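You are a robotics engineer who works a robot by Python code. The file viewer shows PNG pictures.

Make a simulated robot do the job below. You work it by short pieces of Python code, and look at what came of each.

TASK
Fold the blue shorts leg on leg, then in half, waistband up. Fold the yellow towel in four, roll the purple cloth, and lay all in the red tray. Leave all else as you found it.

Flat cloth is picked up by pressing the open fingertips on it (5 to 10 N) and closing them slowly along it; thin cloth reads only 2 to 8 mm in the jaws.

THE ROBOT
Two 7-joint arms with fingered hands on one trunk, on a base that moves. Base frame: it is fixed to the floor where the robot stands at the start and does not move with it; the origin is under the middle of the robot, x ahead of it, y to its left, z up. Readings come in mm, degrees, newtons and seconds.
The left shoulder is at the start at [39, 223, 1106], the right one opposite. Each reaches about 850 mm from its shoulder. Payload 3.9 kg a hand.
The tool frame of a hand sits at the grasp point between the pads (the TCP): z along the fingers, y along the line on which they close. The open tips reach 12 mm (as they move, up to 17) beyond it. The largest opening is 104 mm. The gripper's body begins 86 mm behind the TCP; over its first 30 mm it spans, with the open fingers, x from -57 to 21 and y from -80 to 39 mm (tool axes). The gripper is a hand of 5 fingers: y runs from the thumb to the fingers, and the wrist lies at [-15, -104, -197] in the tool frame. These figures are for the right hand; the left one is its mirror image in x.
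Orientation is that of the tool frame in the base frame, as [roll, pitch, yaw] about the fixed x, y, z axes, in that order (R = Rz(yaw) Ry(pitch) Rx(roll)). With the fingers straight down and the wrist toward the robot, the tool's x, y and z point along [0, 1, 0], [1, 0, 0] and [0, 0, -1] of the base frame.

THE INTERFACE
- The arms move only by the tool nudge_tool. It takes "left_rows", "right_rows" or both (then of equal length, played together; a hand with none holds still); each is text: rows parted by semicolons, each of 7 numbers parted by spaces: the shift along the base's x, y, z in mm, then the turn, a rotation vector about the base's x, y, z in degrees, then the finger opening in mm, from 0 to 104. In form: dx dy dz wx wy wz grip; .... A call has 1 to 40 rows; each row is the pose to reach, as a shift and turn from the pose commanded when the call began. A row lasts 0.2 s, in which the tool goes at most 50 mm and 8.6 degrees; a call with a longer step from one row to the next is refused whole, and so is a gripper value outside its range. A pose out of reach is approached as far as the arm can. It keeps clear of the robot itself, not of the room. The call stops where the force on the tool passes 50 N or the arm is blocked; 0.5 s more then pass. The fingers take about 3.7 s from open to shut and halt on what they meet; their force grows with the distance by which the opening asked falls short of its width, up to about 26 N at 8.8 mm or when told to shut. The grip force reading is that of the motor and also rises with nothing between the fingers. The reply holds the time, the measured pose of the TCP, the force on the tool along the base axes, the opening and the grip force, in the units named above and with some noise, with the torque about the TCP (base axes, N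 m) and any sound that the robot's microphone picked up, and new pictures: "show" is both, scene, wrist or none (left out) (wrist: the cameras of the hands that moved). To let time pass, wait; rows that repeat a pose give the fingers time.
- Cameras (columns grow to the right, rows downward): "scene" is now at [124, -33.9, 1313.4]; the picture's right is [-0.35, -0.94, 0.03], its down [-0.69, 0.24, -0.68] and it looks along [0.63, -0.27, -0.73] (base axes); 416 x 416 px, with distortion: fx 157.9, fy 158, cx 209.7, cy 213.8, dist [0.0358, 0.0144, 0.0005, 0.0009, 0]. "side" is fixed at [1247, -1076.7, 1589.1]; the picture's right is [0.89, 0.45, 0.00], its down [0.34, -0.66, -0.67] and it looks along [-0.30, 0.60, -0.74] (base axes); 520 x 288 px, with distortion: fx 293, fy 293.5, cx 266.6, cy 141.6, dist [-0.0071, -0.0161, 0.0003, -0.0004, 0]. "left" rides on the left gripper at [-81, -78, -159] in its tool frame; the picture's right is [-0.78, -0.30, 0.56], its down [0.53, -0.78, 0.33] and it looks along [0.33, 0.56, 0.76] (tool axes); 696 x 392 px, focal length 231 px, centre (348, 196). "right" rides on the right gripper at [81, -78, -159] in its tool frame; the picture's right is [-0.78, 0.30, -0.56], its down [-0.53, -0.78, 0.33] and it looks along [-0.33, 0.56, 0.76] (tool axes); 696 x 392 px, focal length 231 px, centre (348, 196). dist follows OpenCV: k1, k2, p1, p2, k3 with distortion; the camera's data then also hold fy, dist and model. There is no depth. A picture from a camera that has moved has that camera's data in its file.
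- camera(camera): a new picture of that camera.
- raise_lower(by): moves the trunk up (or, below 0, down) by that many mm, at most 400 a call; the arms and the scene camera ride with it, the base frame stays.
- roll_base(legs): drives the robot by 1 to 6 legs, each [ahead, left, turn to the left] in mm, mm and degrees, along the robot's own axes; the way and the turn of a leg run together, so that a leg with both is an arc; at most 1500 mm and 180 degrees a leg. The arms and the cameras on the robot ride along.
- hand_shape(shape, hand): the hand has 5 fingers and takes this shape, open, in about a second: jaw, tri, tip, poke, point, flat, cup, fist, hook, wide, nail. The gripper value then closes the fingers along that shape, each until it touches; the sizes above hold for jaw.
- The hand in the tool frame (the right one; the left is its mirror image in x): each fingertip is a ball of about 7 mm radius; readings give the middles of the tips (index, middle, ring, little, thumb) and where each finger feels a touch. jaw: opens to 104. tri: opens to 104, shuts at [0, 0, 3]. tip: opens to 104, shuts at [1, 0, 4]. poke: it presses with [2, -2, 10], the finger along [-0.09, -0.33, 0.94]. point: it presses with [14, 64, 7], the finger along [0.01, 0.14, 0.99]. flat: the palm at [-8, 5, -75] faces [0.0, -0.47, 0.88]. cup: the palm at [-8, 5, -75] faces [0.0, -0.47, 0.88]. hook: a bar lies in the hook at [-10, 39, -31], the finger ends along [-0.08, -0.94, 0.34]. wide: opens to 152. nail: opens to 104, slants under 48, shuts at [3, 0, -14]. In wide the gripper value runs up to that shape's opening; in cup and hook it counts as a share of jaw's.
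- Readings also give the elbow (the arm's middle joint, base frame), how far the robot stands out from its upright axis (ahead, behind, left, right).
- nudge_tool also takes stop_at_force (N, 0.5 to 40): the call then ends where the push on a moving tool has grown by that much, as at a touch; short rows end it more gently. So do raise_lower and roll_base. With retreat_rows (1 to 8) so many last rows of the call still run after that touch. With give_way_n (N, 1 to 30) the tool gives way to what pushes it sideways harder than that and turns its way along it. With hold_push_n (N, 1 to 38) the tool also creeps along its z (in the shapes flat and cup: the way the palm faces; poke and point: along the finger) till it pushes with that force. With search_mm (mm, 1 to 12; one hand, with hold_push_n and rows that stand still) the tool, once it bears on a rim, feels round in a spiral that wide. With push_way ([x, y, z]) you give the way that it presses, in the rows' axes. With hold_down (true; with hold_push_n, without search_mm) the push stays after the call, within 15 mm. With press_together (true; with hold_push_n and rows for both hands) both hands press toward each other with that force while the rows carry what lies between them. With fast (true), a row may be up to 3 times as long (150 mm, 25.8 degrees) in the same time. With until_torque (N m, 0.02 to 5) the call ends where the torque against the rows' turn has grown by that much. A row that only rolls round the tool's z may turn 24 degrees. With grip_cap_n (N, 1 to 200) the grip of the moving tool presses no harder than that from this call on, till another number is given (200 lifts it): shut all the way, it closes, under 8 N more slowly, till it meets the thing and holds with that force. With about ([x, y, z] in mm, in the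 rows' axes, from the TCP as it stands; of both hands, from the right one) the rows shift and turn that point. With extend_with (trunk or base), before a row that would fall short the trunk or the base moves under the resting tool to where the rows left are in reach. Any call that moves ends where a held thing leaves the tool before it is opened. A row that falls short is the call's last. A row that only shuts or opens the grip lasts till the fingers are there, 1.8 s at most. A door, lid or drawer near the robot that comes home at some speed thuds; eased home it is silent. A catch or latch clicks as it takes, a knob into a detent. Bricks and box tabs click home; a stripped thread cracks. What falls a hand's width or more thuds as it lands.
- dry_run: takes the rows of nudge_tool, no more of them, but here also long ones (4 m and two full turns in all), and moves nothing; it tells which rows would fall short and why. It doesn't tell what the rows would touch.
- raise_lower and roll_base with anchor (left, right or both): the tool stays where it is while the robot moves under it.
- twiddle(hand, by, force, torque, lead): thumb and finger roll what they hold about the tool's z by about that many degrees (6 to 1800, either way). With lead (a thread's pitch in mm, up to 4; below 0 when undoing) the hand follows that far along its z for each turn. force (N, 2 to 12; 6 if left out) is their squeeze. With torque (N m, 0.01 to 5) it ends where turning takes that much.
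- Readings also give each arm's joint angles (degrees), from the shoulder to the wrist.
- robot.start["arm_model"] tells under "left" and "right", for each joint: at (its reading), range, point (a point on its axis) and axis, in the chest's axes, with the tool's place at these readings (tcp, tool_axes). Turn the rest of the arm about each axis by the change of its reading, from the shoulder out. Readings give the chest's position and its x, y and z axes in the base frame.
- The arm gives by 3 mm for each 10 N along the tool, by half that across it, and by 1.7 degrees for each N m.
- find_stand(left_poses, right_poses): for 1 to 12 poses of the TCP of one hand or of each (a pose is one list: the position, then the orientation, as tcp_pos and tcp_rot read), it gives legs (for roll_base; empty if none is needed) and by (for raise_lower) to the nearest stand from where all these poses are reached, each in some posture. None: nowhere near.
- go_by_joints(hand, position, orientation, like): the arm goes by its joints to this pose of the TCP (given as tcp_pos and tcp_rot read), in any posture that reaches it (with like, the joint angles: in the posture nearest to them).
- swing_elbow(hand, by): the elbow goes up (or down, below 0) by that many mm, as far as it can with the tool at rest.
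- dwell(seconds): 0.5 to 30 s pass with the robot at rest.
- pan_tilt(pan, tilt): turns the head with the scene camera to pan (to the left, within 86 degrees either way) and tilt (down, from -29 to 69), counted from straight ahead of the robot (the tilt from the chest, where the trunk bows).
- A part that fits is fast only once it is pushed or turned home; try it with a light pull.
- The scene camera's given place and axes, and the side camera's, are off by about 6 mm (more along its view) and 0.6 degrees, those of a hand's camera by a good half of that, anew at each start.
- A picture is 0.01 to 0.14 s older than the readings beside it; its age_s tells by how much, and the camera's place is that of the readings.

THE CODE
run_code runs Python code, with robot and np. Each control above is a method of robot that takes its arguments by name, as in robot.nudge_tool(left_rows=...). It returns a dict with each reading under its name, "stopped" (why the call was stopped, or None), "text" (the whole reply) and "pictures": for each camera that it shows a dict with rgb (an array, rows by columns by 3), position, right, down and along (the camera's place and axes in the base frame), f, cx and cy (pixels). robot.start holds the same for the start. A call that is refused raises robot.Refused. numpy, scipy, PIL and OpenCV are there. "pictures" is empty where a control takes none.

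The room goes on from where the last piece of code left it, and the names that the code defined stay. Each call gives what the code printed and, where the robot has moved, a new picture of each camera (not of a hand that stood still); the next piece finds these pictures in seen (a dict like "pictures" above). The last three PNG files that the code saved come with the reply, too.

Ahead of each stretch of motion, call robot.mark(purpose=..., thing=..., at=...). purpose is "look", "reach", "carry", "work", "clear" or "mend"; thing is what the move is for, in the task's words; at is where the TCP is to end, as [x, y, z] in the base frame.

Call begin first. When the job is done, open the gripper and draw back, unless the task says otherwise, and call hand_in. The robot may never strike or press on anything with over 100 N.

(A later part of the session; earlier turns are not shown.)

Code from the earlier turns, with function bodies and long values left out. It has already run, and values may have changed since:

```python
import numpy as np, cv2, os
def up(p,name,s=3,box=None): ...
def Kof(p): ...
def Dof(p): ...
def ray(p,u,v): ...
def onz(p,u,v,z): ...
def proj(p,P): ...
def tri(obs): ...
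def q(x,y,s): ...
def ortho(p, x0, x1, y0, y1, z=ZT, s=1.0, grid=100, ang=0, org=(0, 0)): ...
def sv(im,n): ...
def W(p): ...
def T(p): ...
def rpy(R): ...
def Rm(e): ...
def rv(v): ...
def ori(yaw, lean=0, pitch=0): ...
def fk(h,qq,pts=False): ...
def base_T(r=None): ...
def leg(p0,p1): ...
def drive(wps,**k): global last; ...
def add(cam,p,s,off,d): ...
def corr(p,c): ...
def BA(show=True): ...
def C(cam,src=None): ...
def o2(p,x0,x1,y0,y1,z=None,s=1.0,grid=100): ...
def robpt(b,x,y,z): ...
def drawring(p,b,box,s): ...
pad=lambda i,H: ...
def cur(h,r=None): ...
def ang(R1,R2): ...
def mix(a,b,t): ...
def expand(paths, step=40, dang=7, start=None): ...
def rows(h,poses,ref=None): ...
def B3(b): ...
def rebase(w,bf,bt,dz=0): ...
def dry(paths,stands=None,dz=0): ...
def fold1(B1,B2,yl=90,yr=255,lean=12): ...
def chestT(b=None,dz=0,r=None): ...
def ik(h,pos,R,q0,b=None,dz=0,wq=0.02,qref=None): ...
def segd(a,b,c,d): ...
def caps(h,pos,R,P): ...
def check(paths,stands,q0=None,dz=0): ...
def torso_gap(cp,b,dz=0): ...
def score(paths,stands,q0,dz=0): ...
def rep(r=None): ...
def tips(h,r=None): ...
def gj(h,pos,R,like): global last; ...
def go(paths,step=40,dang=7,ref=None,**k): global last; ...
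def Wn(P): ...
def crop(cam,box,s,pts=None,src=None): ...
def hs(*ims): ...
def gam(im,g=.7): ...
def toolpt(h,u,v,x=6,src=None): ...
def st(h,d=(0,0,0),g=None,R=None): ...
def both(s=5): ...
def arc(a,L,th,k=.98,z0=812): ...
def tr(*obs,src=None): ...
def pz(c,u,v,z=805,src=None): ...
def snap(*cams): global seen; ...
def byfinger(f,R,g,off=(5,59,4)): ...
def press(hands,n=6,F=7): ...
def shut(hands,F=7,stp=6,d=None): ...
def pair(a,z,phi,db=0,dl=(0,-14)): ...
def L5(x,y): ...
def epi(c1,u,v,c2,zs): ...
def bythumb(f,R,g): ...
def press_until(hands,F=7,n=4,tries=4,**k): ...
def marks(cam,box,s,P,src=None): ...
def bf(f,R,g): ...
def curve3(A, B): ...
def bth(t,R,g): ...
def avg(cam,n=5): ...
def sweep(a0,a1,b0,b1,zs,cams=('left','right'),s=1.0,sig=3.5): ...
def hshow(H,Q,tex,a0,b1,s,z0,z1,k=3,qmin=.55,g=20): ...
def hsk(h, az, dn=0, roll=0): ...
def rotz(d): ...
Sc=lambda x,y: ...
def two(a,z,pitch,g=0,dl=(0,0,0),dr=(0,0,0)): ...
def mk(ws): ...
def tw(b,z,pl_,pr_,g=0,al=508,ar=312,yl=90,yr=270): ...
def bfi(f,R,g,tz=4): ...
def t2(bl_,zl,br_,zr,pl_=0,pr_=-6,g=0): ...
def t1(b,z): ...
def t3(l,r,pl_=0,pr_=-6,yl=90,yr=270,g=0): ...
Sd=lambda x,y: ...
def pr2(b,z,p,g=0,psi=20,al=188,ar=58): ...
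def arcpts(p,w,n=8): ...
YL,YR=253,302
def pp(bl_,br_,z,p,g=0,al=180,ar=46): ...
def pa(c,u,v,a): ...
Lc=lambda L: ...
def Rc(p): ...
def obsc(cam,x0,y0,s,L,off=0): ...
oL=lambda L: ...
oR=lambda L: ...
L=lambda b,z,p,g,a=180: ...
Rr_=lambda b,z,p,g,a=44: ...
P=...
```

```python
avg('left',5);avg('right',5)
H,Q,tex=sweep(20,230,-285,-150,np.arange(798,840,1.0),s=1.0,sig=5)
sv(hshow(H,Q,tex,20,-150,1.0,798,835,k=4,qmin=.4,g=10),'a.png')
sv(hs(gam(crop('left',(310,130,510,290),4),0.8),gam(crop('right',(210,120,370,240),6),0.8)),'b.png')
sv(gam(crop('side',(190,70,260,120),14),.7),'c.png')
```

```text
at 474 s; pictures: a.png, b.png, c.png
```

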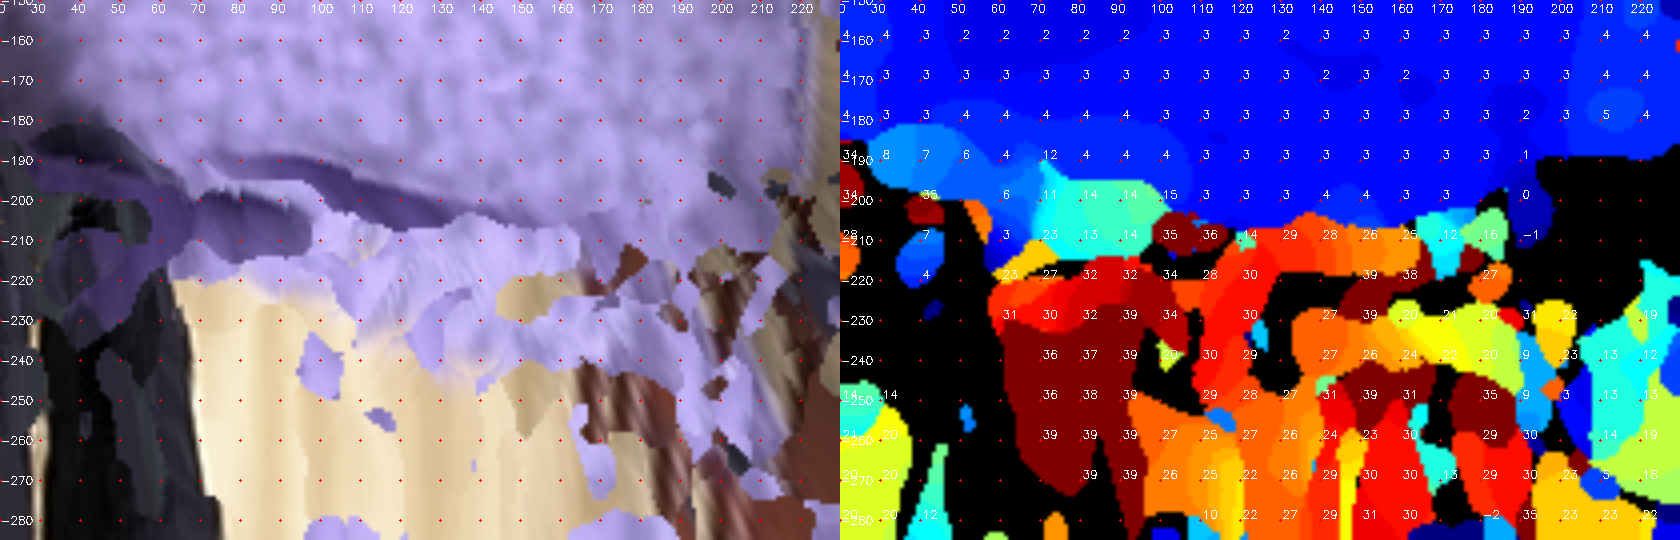

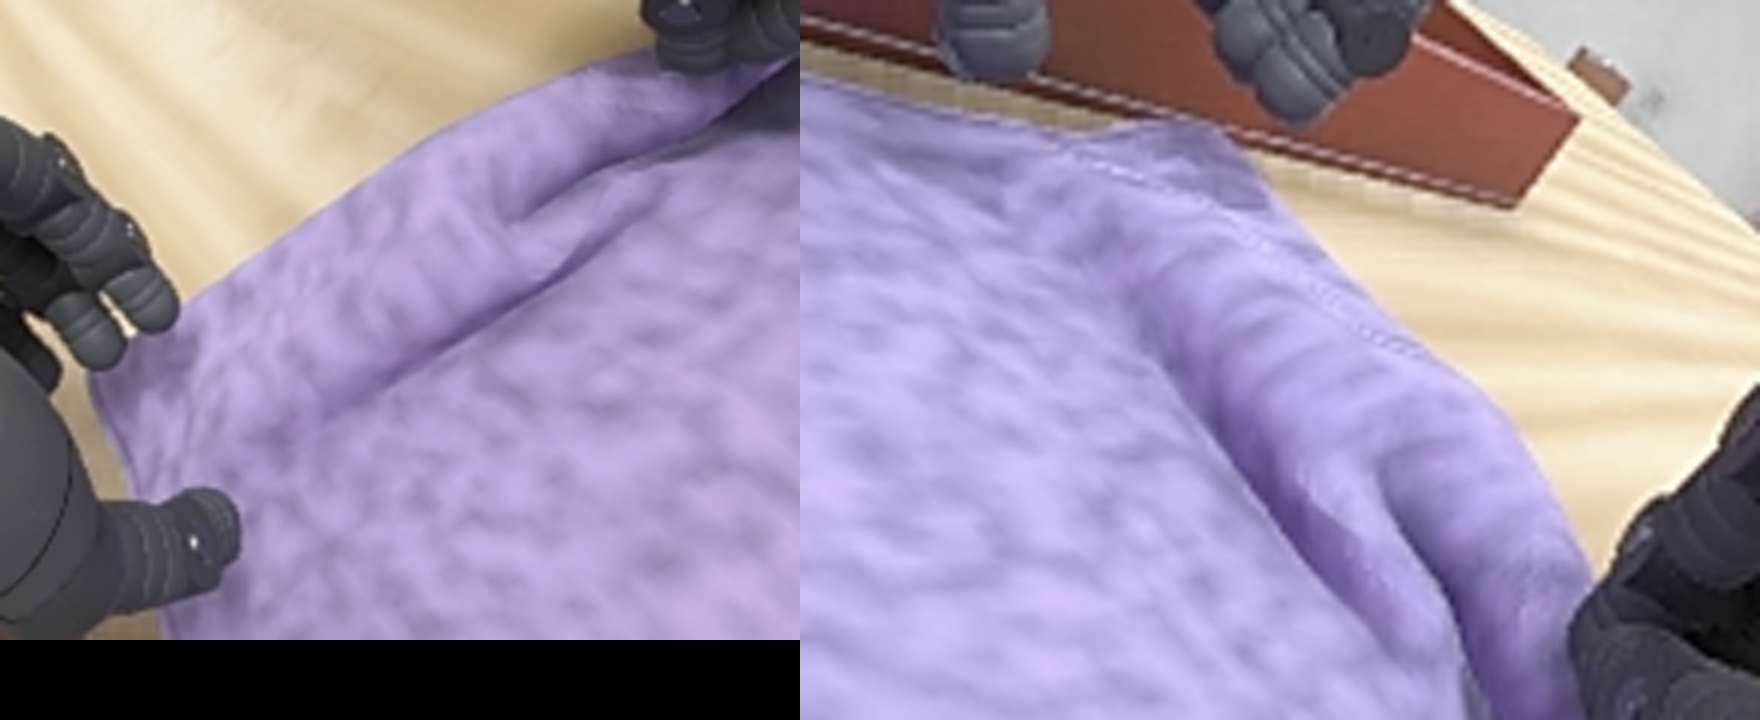

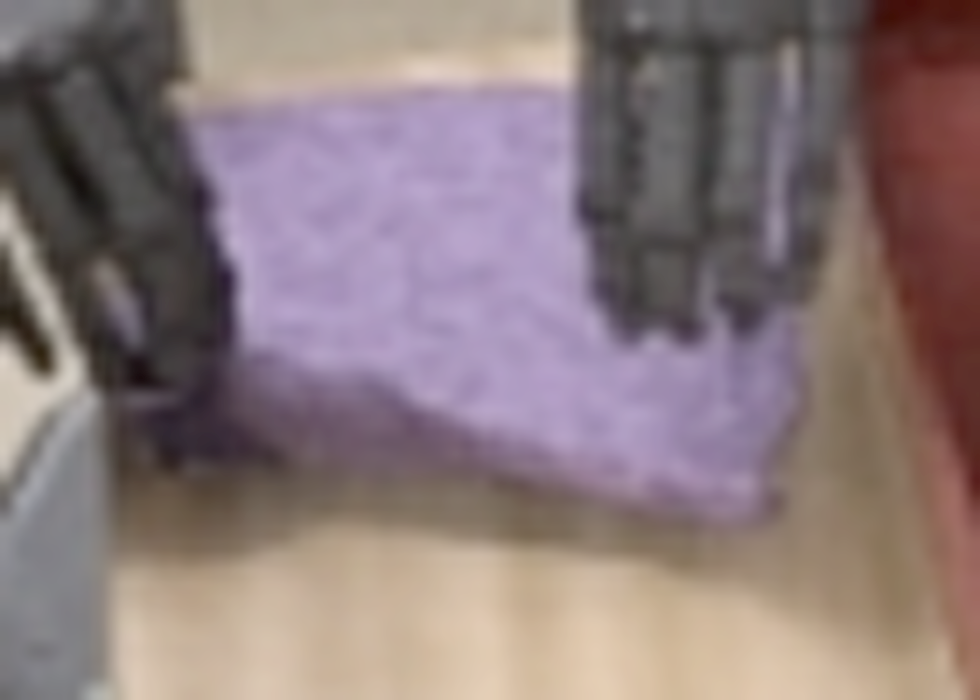

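```python
oL=lambda L:obsc('left',310,130,4,L);oR=lambda L:obsc('right',210,120,6,L,800);oS=lambda L:obsc('side',190,70,14,L)
print('corner',tr(oL([(90,375)])[0],oR([(1205,120)])[0]),tr(oL([(90,375)])[0],oS([(775,510)])[0]))
E=oL([(180,310),(220,283),(260,255),(340,200),(420,142),(500,105)])
print('L-side');curve3(E,oS([(230,350),(380,385),(470,425),(560,465),(650,500),(730,520),(775,510)]))
print('L-R');curve3(E,oR([(1205,120),(1270,200),(1340,275),(1400,340),(1480,390),(1540,480),(1590,570)]))
```

```text
corner (array([ 198.9, -256.1,  826.5]), [1.6, 1.6]) (array([ 199.9, -266.6,  820.4]), [0.7, 0.7])
L-side
(array([ 167.4, -258.3,  820.8]), [0.2, 0.2])
(array([ 154.2, -251.3,  823.2]), [0.4, 0.4])
(array([ 140.2, -243.3,  826.9]), [0.5, 0.5])
(array([ 117.9, -230. ,  832.2]), [0.5, 0.5])
(array([  96.9, -217.7,  838.1]), [0.1, 0.1])
(array([  80.5, -207.8,  838.2]), [0.4, 0.4])
L-R
(array([ 167.6, -259.1,  820.4]), [0.1, 0.1])
(array([ 153.9, -253.5,  821.6]), [0.1, 0.1])
(array([ 140.7, -248.9,  822.5]), [0.0, 0.0])
(array([ 117. , -234.5,  828.3]), [0.3, 0.3])
(array([  94.9, -225.1,  831.8]), [0.1, 0.1])
(array([  78.3, -214.6,  832.1]), [0.1, 0.1])
at 474 s; pictures: none, as the robot has not moved
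```

```python
robot.mark(purpose='reach',thing='purple cloth',at=W([161,-244,822]).tolist())
P={'left':[L(-230,851,0,38,170),L(-251,840,14,38,160),L(-252,826,23,38,159),L(-244,822,24,36,161)]}
print(dry(P))
go(P);rep();print(tips('left'))
avg('left',3);avg('right',3)
sv(hs(gam(crop('left',(280,110,520,310),3.5),0.8),gam(crop('right',(210,100,390,240),5),0.8)),'b.png')
```

```text
left hand would fall short: row 3, 4 (row 3: joint 4 at its end (1 is at the shoulder); short by 6.0 mm and 4.0 degrees; the last pose is in reach with the trunk moved by -150.0 mm; with extend_with the robot looks for a place from which the rows are in reach)
t 476.9 stopped: None base [119.9 378.2 -88.9] chest z 1214.2
left [ 158.8 -250.5  831.8] y [-0.27 -0.9  -0.33] z [ 0.1   0.31 -0.94] F [0.5 0.4 0.3] w 37.4 gf 0.0 q [75, -15, -69, 2, 64, -58, -1]
right [  40.  -175.5  828.9] y [ 0.42 -0.67  0.62] z [ 0.33 -0.52 -0.79] F [-0.5  0.2 -0.2] w 0.0 gf 26.5 q [29, 35, -54, 91, -12, -13, 57]
  * left hand out of reach, approached as far as the arm can : row 7 (row 7: joint 4 at its end (1 is at the shoulder); short by 6.0 mm and 4.0 degrees)
  * left joints allow a turn about the tool's z of : [0.0, -20.0]
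[[ 146.5 -270.8  819.1]
 [ 162.  -276.2  819.7]
 [ 178.7 -282.2  822.6]
 [ 191.4 -292.6  833.5]
 [ 166.2 -225.3  837.8]]
at 477 s; pictures: scene, left, side, b.png
```

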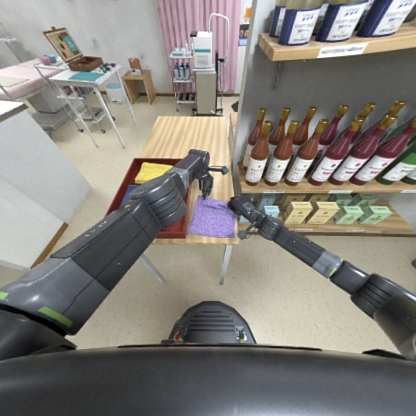

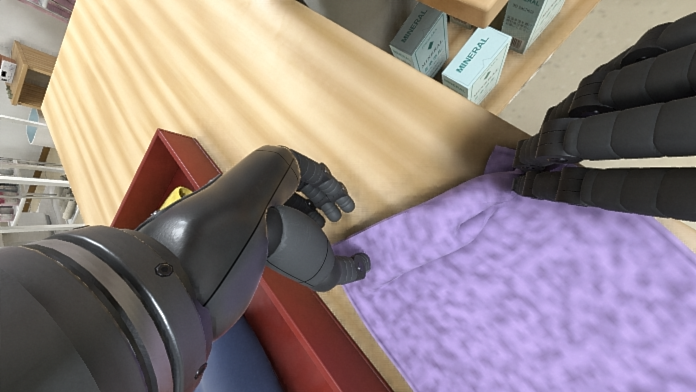

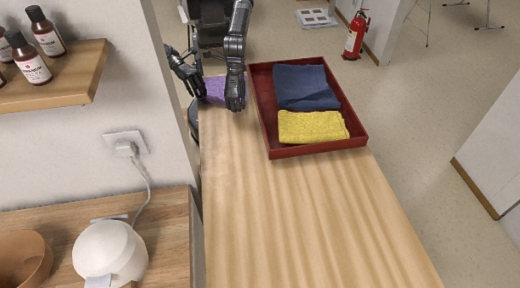

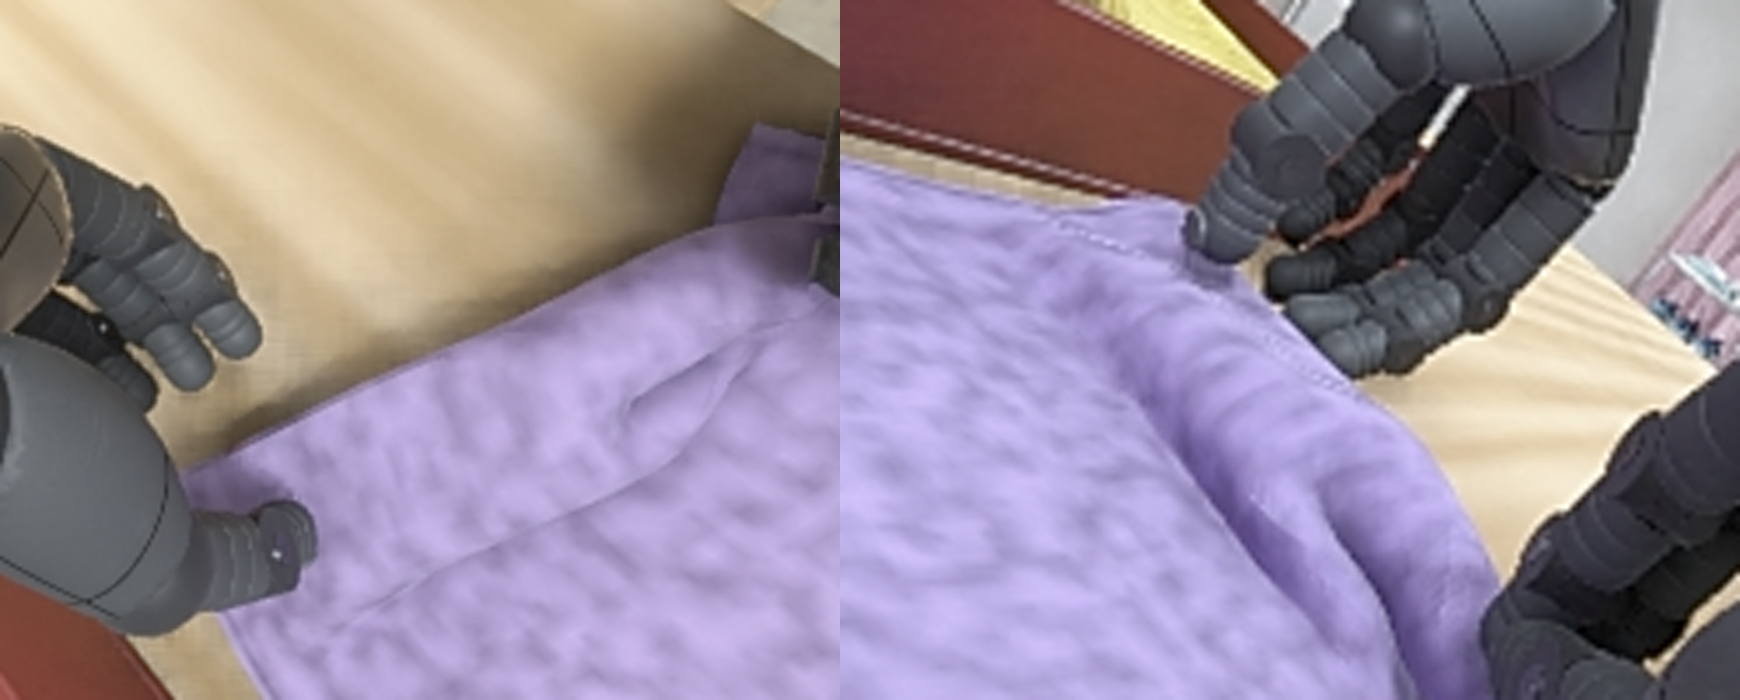

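```python
P={'left':[L(-245,826,16,37,160.5),L(-236,825,16,34,163)]+[L(-236-1.2*i,825,16-0.5*i,g,163-0.35*i) for i,g in enumerate((28,21,14,8,0,0,0),1) if i<=5]+[L(-242,825,13.5,0,161.3)]*2}
d=dry(P);print(d)
if 'every row' in d:
    go(P);rep();print(tips('left'))
    avg('left',3);avg('right',3)
    sv(hs(gam(crop('left',(280,110,520,310),3.5),0.8),gam(crop('right',(210,100,390,240),5),0.8)),'b.png')
```

```text
every row is in reach
t 479.3 stopped: None base [119.9 378.2 -88.9] chest z 1215.5
left [ 162.4 -240.6  825.2] y [-0.28 -0.93 -0.23] z [ 0.07  0.22 -0.97] F [0.3 0.3 0.3] w 0.0 gf 13.0 q [70, 4, -79, 42, 60, -58, 22]
right [  40.3 -175.6  828.9] y [ 0.42 -0.67  0.62] z [ 0.33 -0.52 -0.79] F [-0.2  0.5  0. ] w 0.0 gf 26.3 q [28, 35, -54, 90, -12, -13, 57]
  * left_mean force : [0.0, 0.48, 0.23]
  * right_mean force : [-0.57, 0.15, 0.0]
  * left joints allow a turn about the tool's z of : [30.0, -40.0]
[[ 156.  -241.3  818.4]
 [ 173.1 -245.3  820.7]
 [ 189.  -249.3  823.9]
 [ 202.3 -257.6  836.1]
 [ 166.3 -228.6  824.1]]
at 479 s; pictures: scene, left, side, b.png
```

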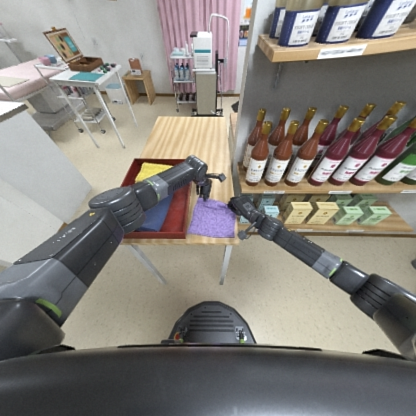

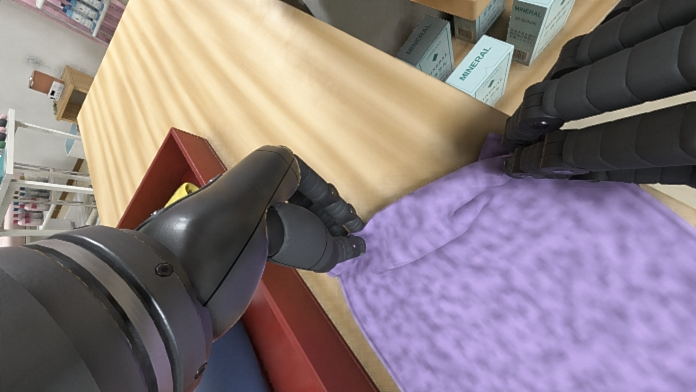

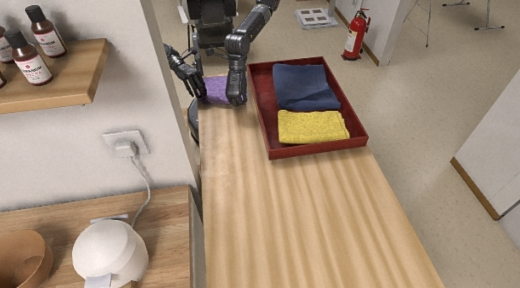

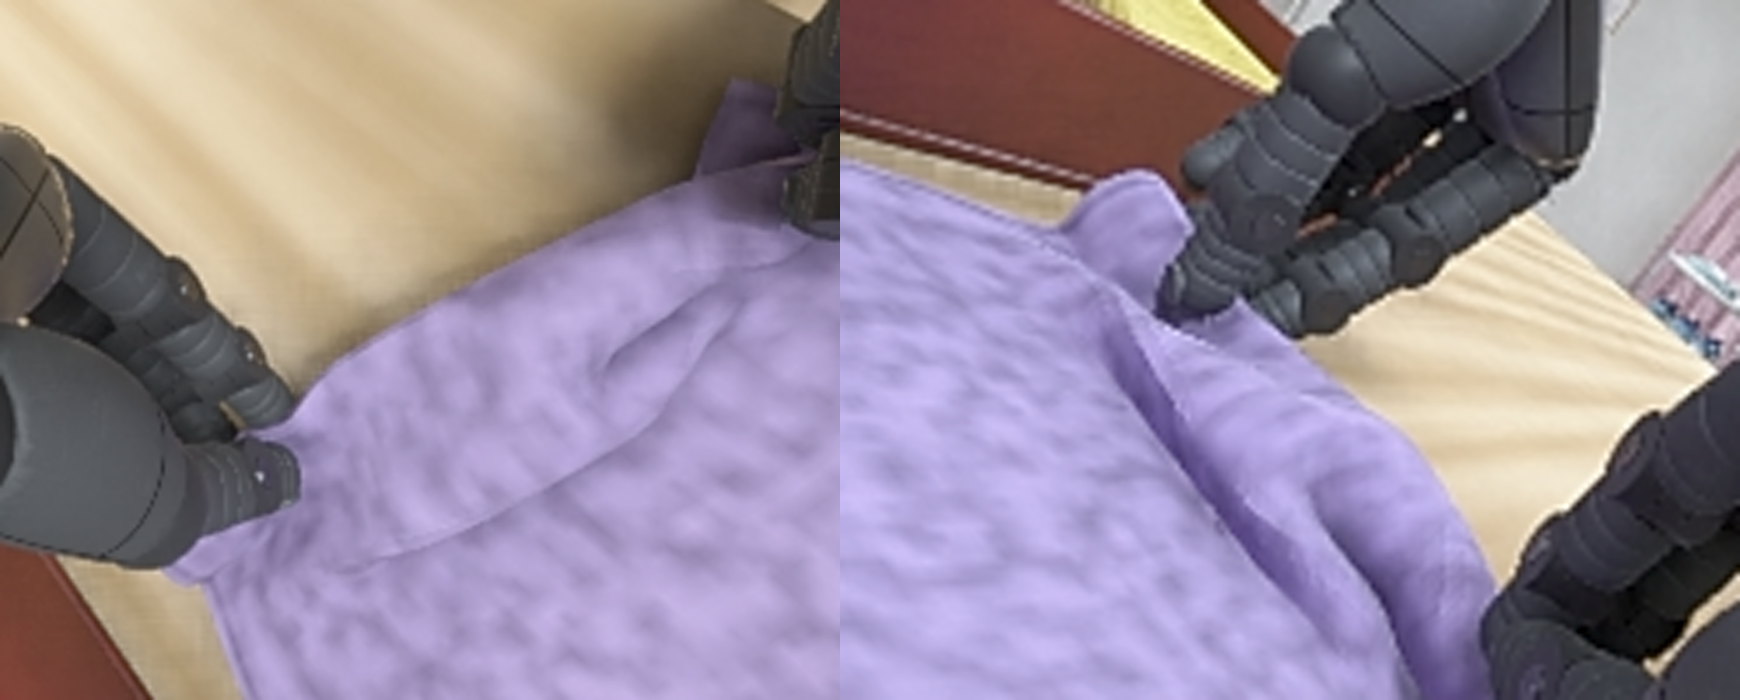

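```python
robot.mark(purpose='work',thing='purple cloth',at=W([177,-203,836]).tolist())
P={'left':[L(-241,826,12,0,162.5),L(-238,835,5,0,165),L(-230,846,-7,0,169),L(-216,847,-22,0,174),L(-203,837,-35,0,177)]}
d=dry(P);print(d)
if 'every row' in d:
    go(P);rep();print(tips('left'))
    avg('left',3);avg('right',3);avg('side',4);avg('scene',4)
    sv(hs(gam(crop('left',(280,90,540,290),3.5),0.8),gam(crop('right',(190,100,400,290),3.7),0.8)),'a.png')
    sv(hs(gam(o2(C('side'),-20,260,-280,30,812,2.5,50),.7),o2(C('scene'),-20,260,-280,30,812,2.5,50)),'b.png')
```

```text
every row is in reach
t 482.1 stopped: None base [119.9 378.2 -88.9] chest z 1215.5
left [ 176.9 -203.7  836.9] y [-0.24 -0.78  0.58] z [-0.17 -0.55 -0.82] F [-0.   0.1  0.6] w 0.0 gf 25.7 q [40, 27, -68, 88, -23, -37, 77]
right [  40.8 -175.6  829. ] y [ 0.42 -0.67  0.62] z [ 0.33 -0.52 -0.79] F [0.4 0.3 0. ] w 0.0 gf 26.0 q [29, 35, -54, 90, -12, -13, 57]
  * left joints allow a turn about the tool's z of : [320.0, -110.0]
[[ 169.2 -209.1  835.2]
 [ 188.2 -209.2  833.6]
 [ 203.2 -213.1  836.3]
 [ 219.7 -211.5  847.4]
 [ 176.4 -198.2  829.5]]
at 482 s; pictures: scene, left, side, a.png, b.png
```

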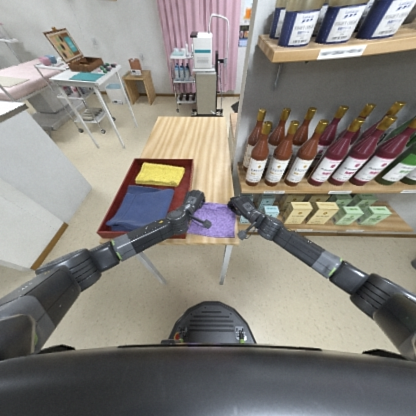

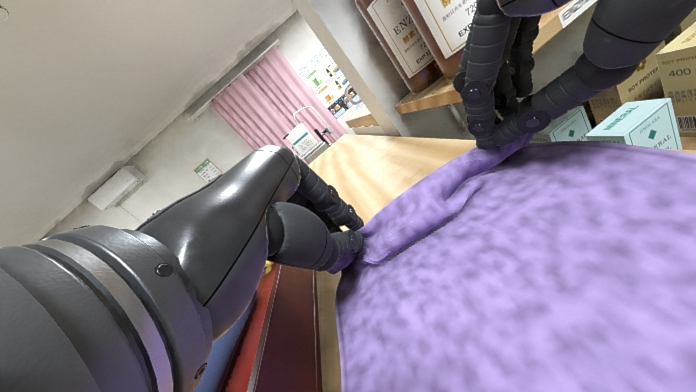

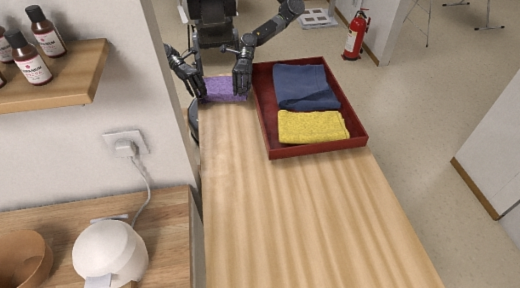

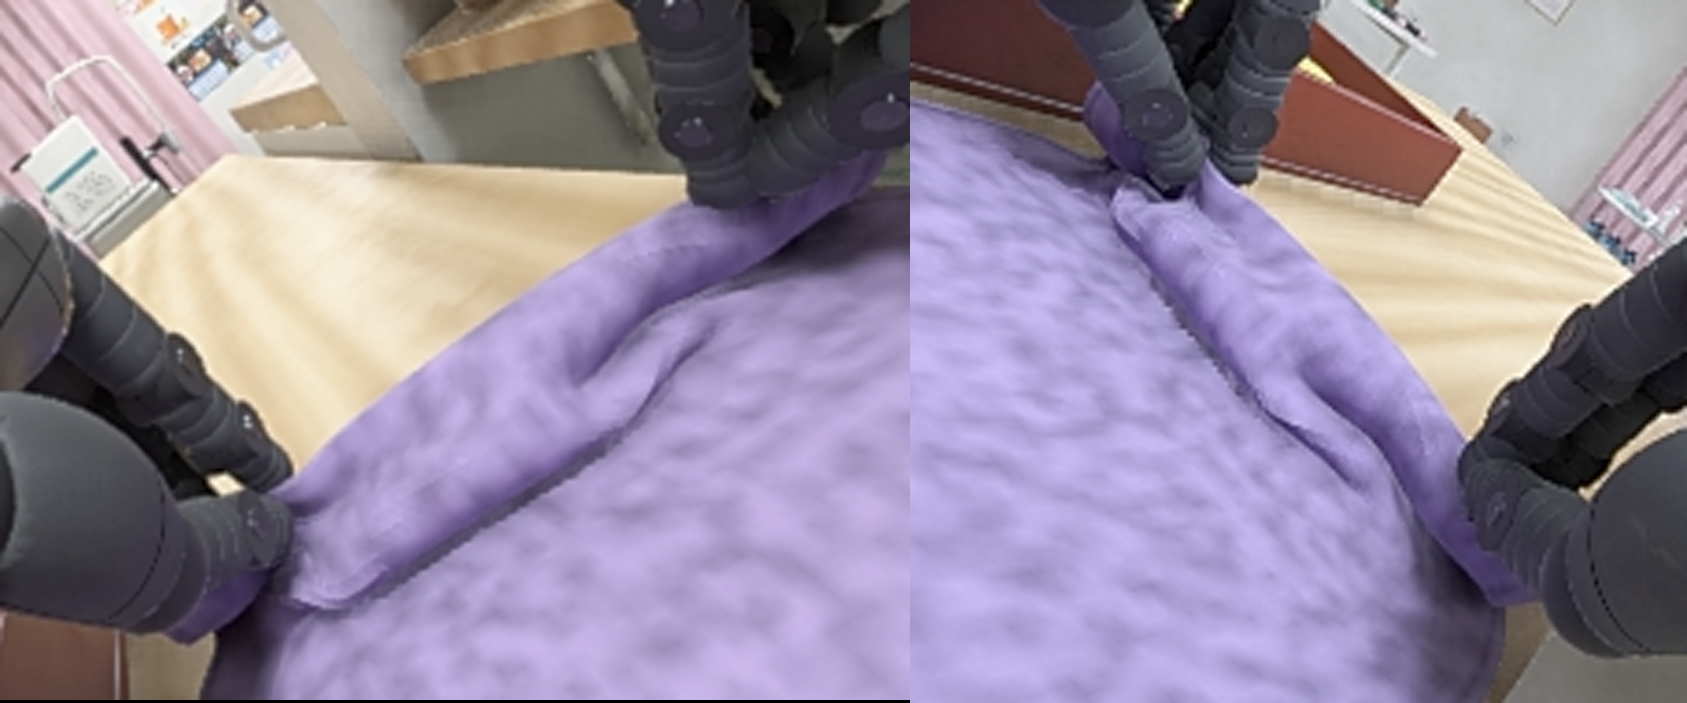

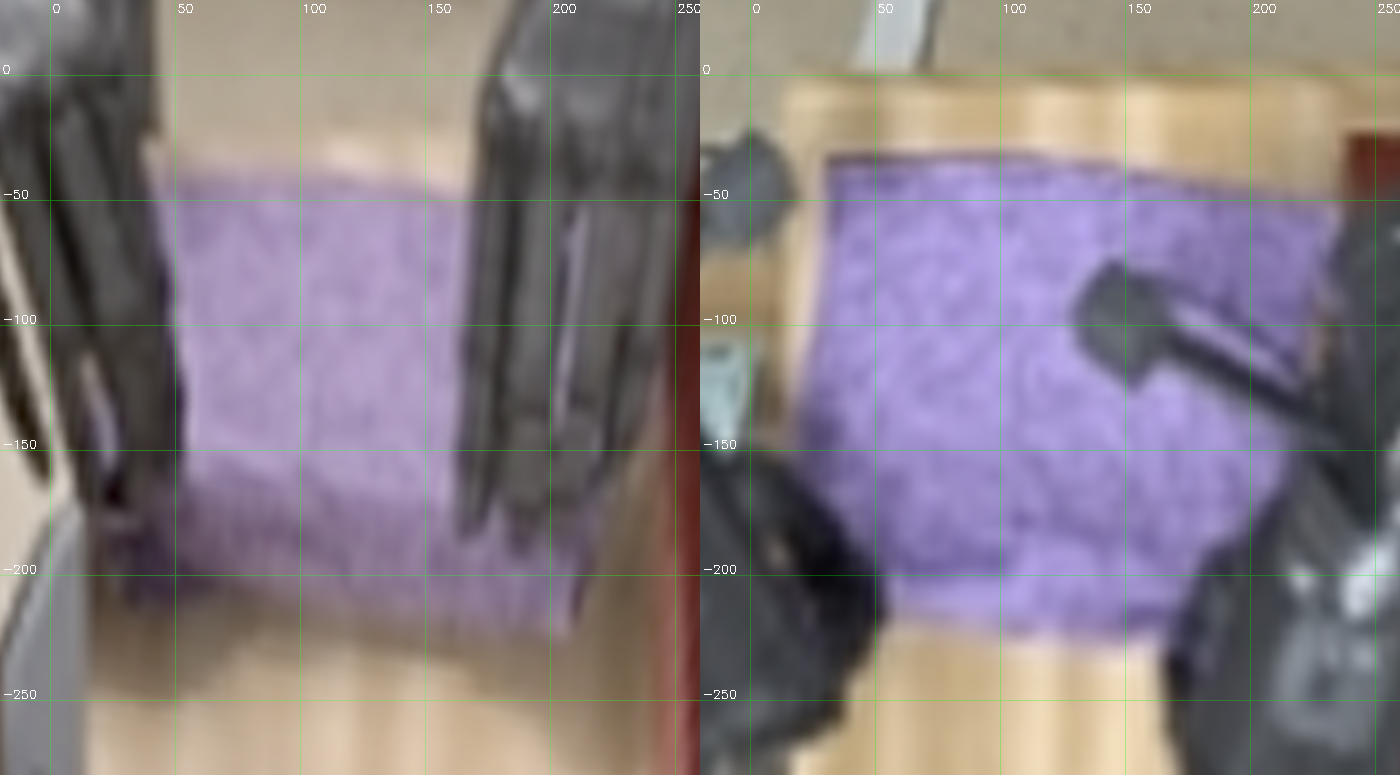

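```python
robot.mark(purpose='mend',thing='purple cloth',at=W([46,-196,852]).tolist())
P={'right':[Rr_(-176,830,-37,10,41),Rr_(-176,831,-35,18,41),Rr_(-177,835,-32,26,42),Rr_(-182,842,-27,32,43),Rr_(-189,849,-20,36,45),Rr_(-198,853,-13,36,46)]}
d=dry(P);print(d)
if 'every row' in d:
    go(P);rep();print(tips('right'))
    avg('left',3);avg('right',3);avg('side',4);avg('scene',4)
    sv(hs(gam(crop('left',(330,90,590,290),3.5),0.8),gam(crop('right',(190,80,430,300),3.2),0.8)),'a.png')
    sv(hs(gam(o2(C('side'),-20,260,-280,30,812,2.5,50),.7),o2(C('scene'),-20,260,-280,30,812,2.5,50)),'b.png')
    sv(gam(crop('side',(190,70,260,120),14),.7),'c.png')
```

```text
every row is in reach
t 484.0 stopped: None base [119.9 378.2 -88.9] chest z 1215.3
left [ 176.3 -203.5  837. ] y [-0.24 -0.78  0.58] z [-0.17 -0.55 -0.82] F [0.5 0.1 0.4] w 0.0 gf 25.2 q [40, 27, -68, 88, -23, -37, 77]
right [  45.5 -197.9  853.4] y [ 0.52 -0.83  0.22] z [ 0.12 -0.19 -0.98] F [ 0.2  0.1 -0.3] w 37.0 gf 0.0 q [66, 35, -88, 87, 38, -34, 43]
  * right joints allow a turn about the tool's z of : [160.0, -10.0]
[[  62.8 -216.4  854.8]
 [  48.7 -224.9  855.7]
 [  34.3 -234.8  859.3]
 [  22.7 -241.5  871.5]
 [  32.6 -177.6  844.5]]
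at 484 s; pictures: scene, right, side, a.png, b.png, c.png
```

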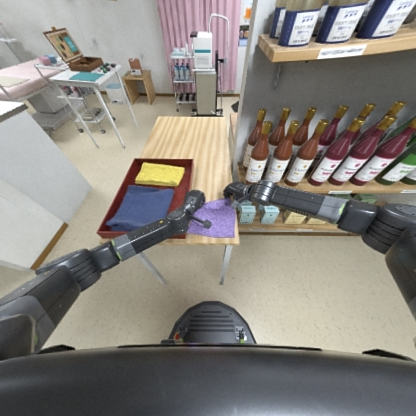

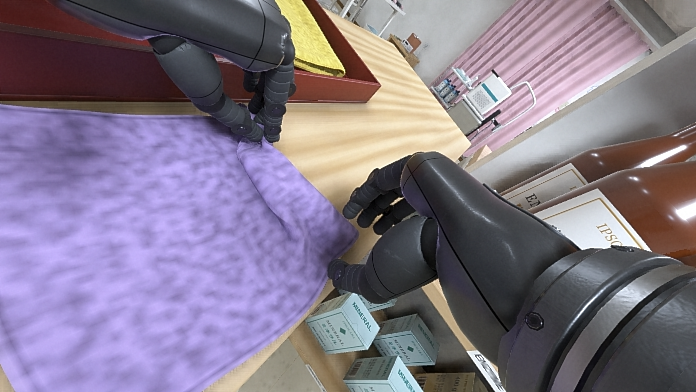

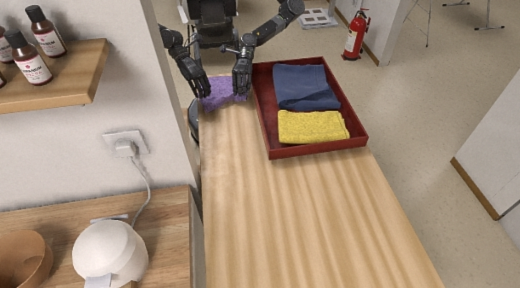

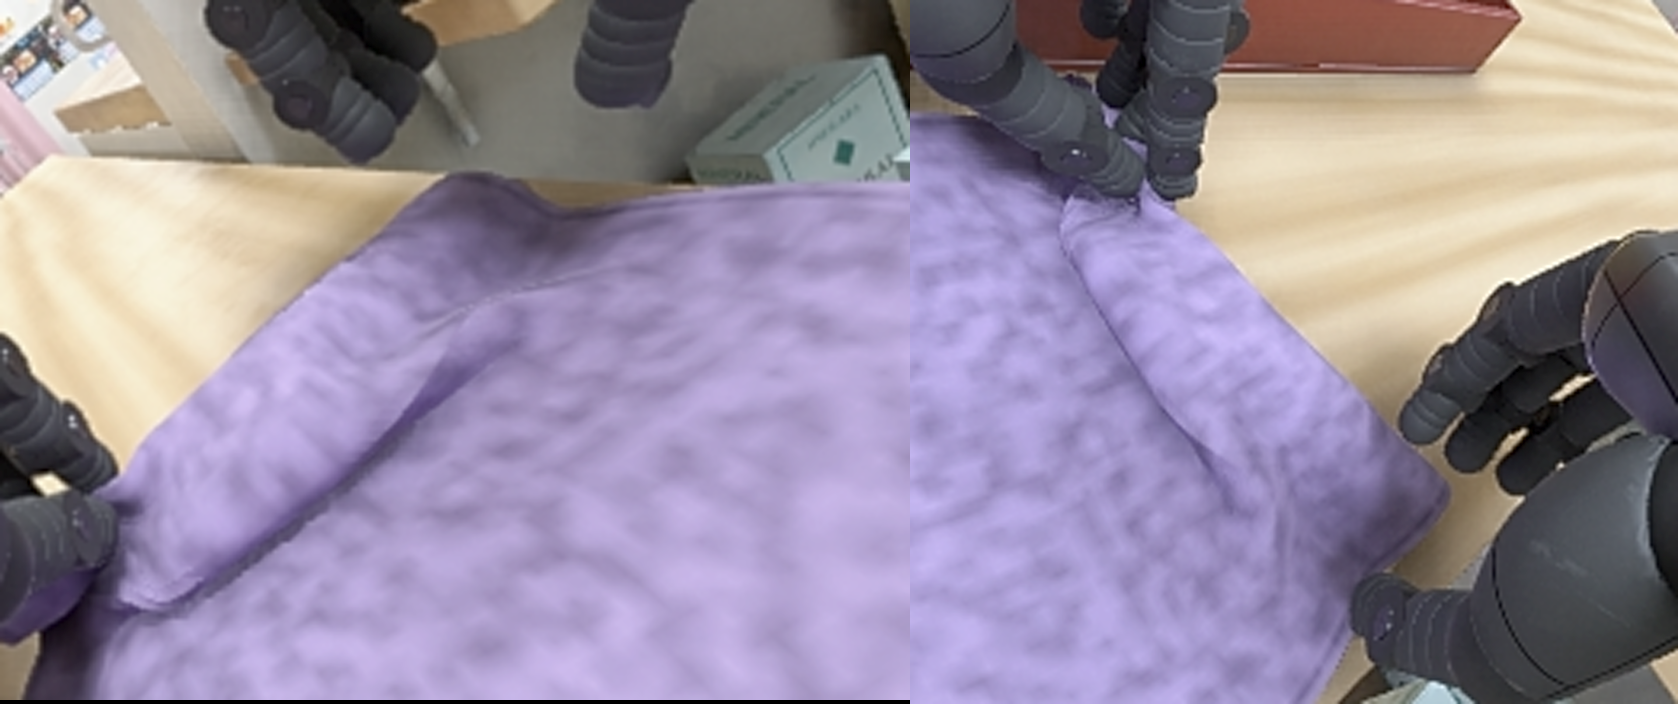

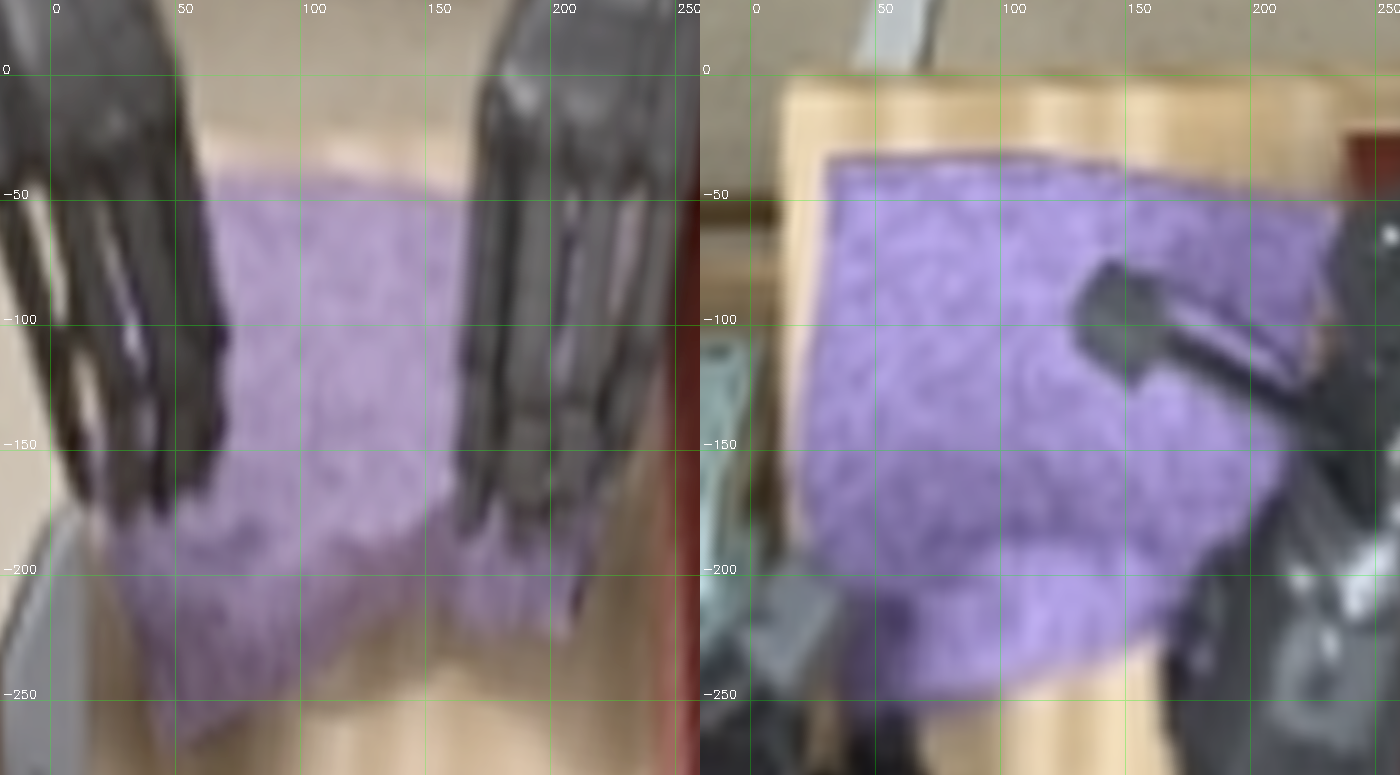

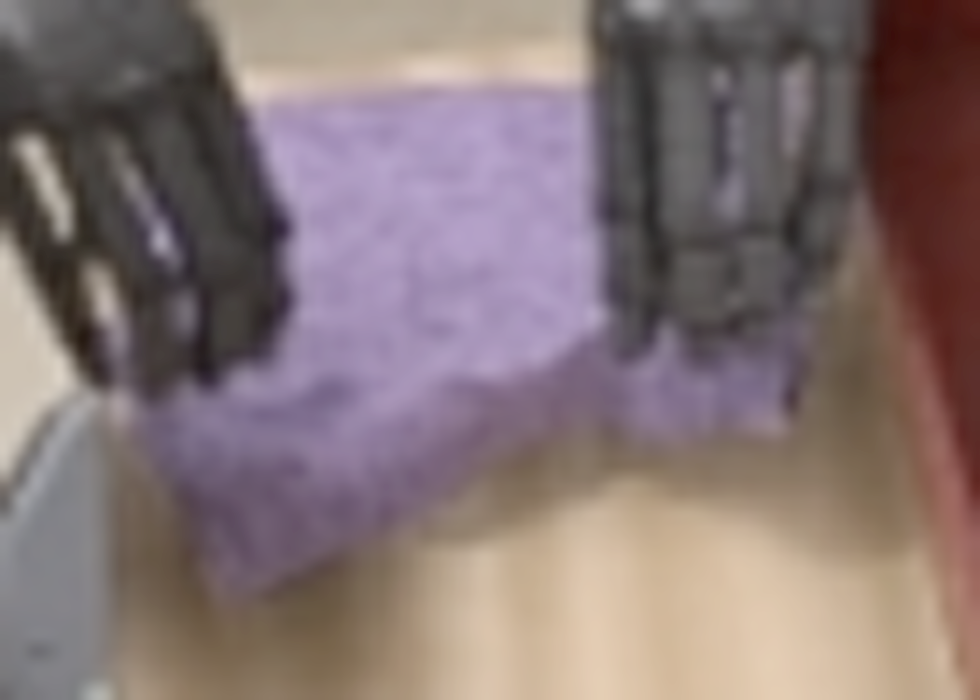

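```python
robot.mark(purpose='reach',thing='purple cloth',at=W([74,-252,813]).tolist())
P={'right':[Rr_(-230,851,-6,28,62),Rr_(-252,842,0,21,74)]}
d=dry(P);print(d)
if 'every row' in d:
    go(P);rep();print(tips('right'))
    avg('left',3);avg('right',4);avg('side',4)
    sv(hs(gam(crop('left',(330,90,590,290),3.5),0.8),gam(crop('right',(200,100,420,320),3.2),0.7)),'a.png')
    sv(gam(crop('side',(190,70,260,120),14),.7),'c.png')
```

```text
every row is in reach
t 484.9 stopped: None base [119.9 378.2 -88.9] chest z 1215.3
left [ 176.6 -203.3  837.2] y [-0.24 -0.78  0.58] z [-0.17 -0.55 -0.82] F [0.3 0.2 0.4] w 0.0 gf 26.0 q [40, 27, -68, 88, -23, -37, 77]
right [  74.8 -251.9  841.9] y [ 0.53 -0.85  0.  ] z [ 0. -0. -1.] F [0.3 0.1 0. ] w 24.8 gf 9.3 q [74, 18, -93, 59, 69, -39, 18]
  * right joints allow a turn about the tool's z of : [90.0, -40.0]
[[  89.6 -263.3  839.1]
 [  75.6 -273.4  837.4]
 [  61.3 -282.9  841.5]
 [  49.6 -292.5  854. ]
 [  67.4 -238.   840.3]]
at 485 s; pictures: scene, right, side, a.png, c.png
```

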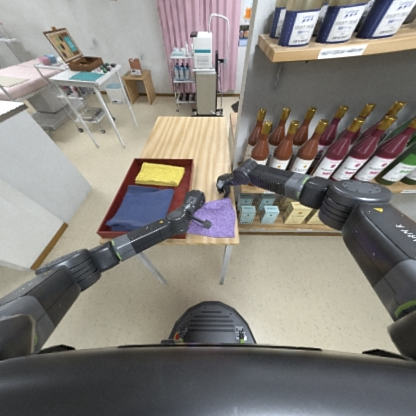

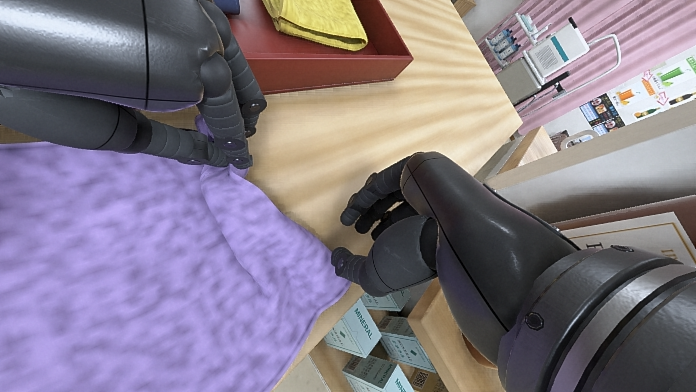

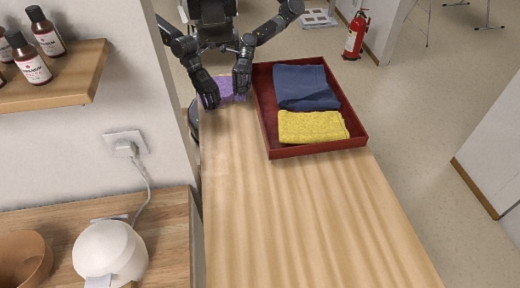

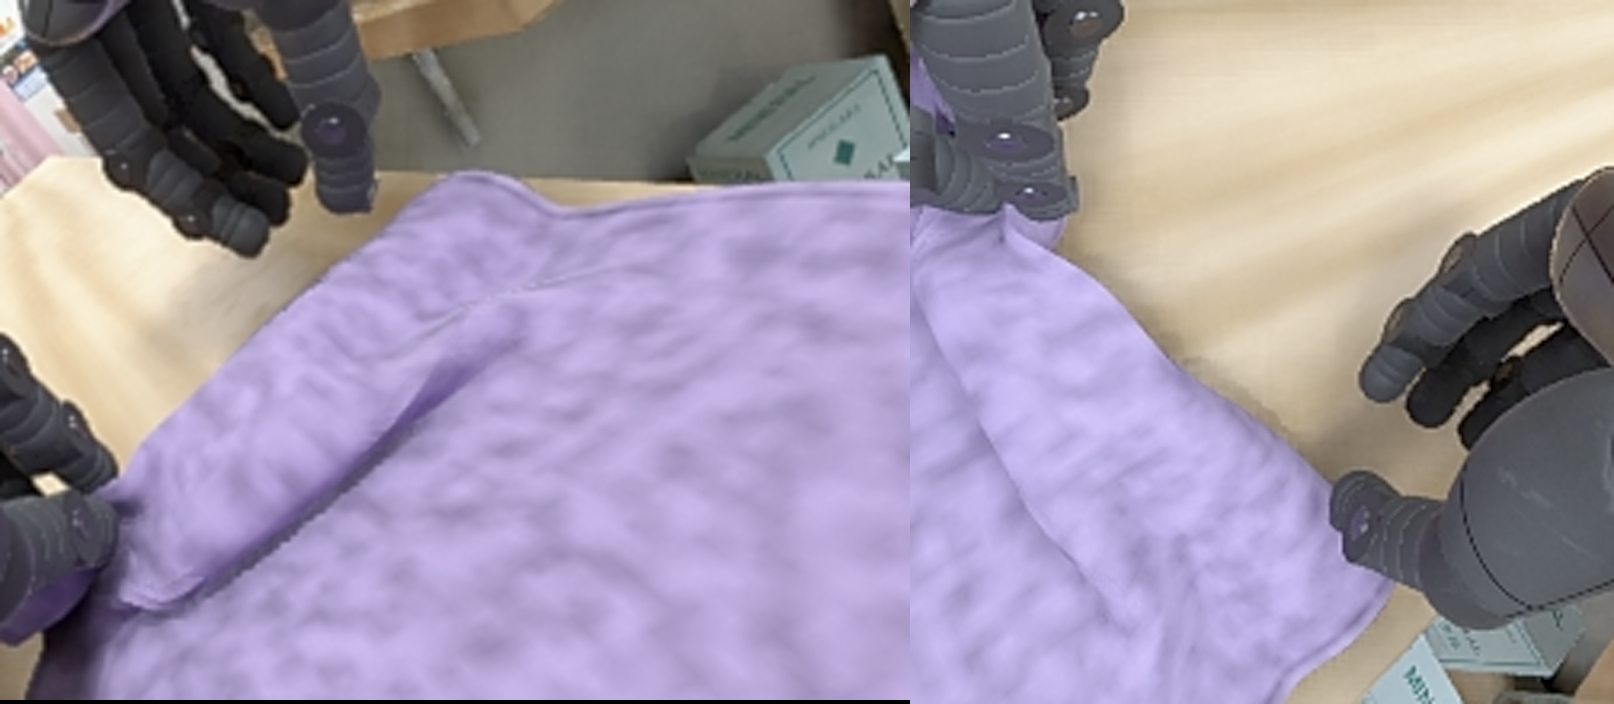

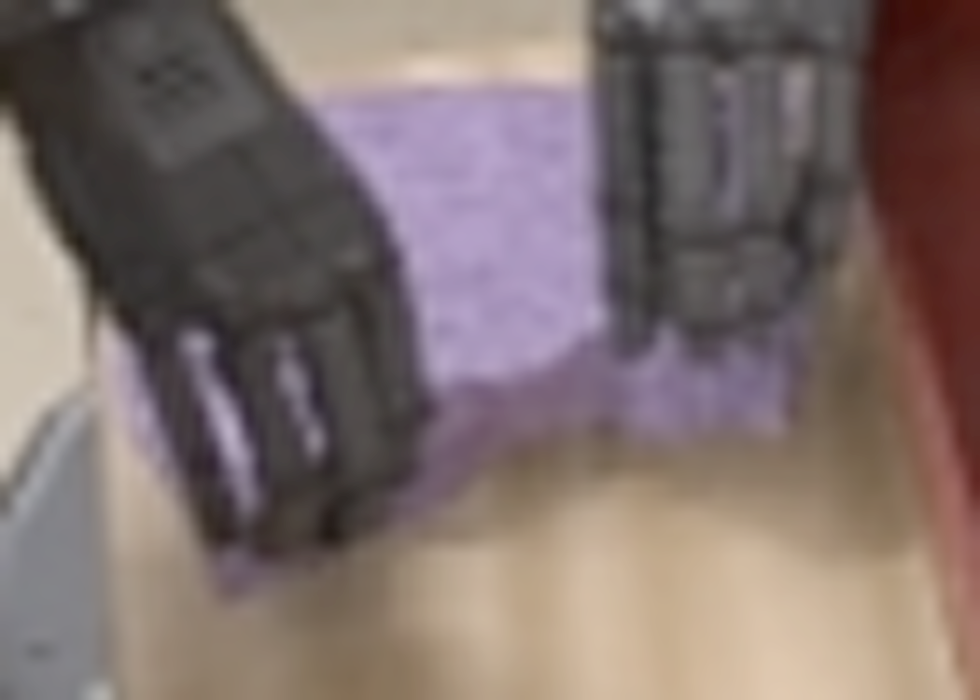

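```python
oL=lambda L:obsc('left',330,90,3.5,L);oR=lambda L:obsc('right',200,100,3.2,L,910)
E=oR([(1060,255),(1110,292),(1150,340),(1190,375),(1240,408),(1290,445),(1330,480)])
print('R-side edge');curve3(E,oS([(230,598),(320,560),(400,515),(480,460),(560,420),(610,400)]))
print('corner side z803',pz(*oS([(230,598)])[0],803),'z808',pz(*oS([(230,598)])[0],808))
print('hem');curve3(oR([(1290,690),(1320,660),(1360,630),(1390,590)]),oL([(700,200),(560,210),(520,185),(480,172),(450,178),(400,215)]))
H,Q,tex=sweep(20,170,-275,-170,np.arange(798,840,1.0),s=1.0,sig=5)
sv(hshow(H,Q,tex,20,-170,1.0,798,835,k=5,qmin=.4,g=10),'a.png')
# drop lines under the tips
pts=[[a,b,z] for a,b in [(64,-236.5),(88,-263),(74,-272)] for z in (803,808,813,818,823)]
sv(gam(crop('right',(240,160,400,320),5,pts),.7),'b.png')
```

```text
R-side edge
(array([ 155.8, -212.9,  820.3]), [0.1, 0.1])
(array([ 141.9, -219.3,  820.4]), [0.4, 0.4])
(array([ 127.9, -223.4,  817.5]), [0.5, 0.5])
(array([ 115. , -229.3,  815.3]), [0.4, 0.4])
(array([ 100.1, -238.6,  812.5]), [0.1, 0.1])
(array([  83.3, -247.5,  810.1]), [0.5, 0.5])
(array([  68. , -254.3,  808.2]), [0.5, 0.5])
corner side z803 [  46.2 -257.8  803. ] z808 [  46.7 -263.4  808. ]
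hem
(array([  31.3, -213.1,  808.9]), [0.4, 0.4])
(array([  33.3, -221.6,  814.4]), [0.0, 0.0])
(array([  33.8, -232.7,  820.1]), [0.1, 0.1])
(array([  36.6, -245.5,  821.6]), [0.1, 0.1])
at 485 s; pictures: a.png, b.png
```

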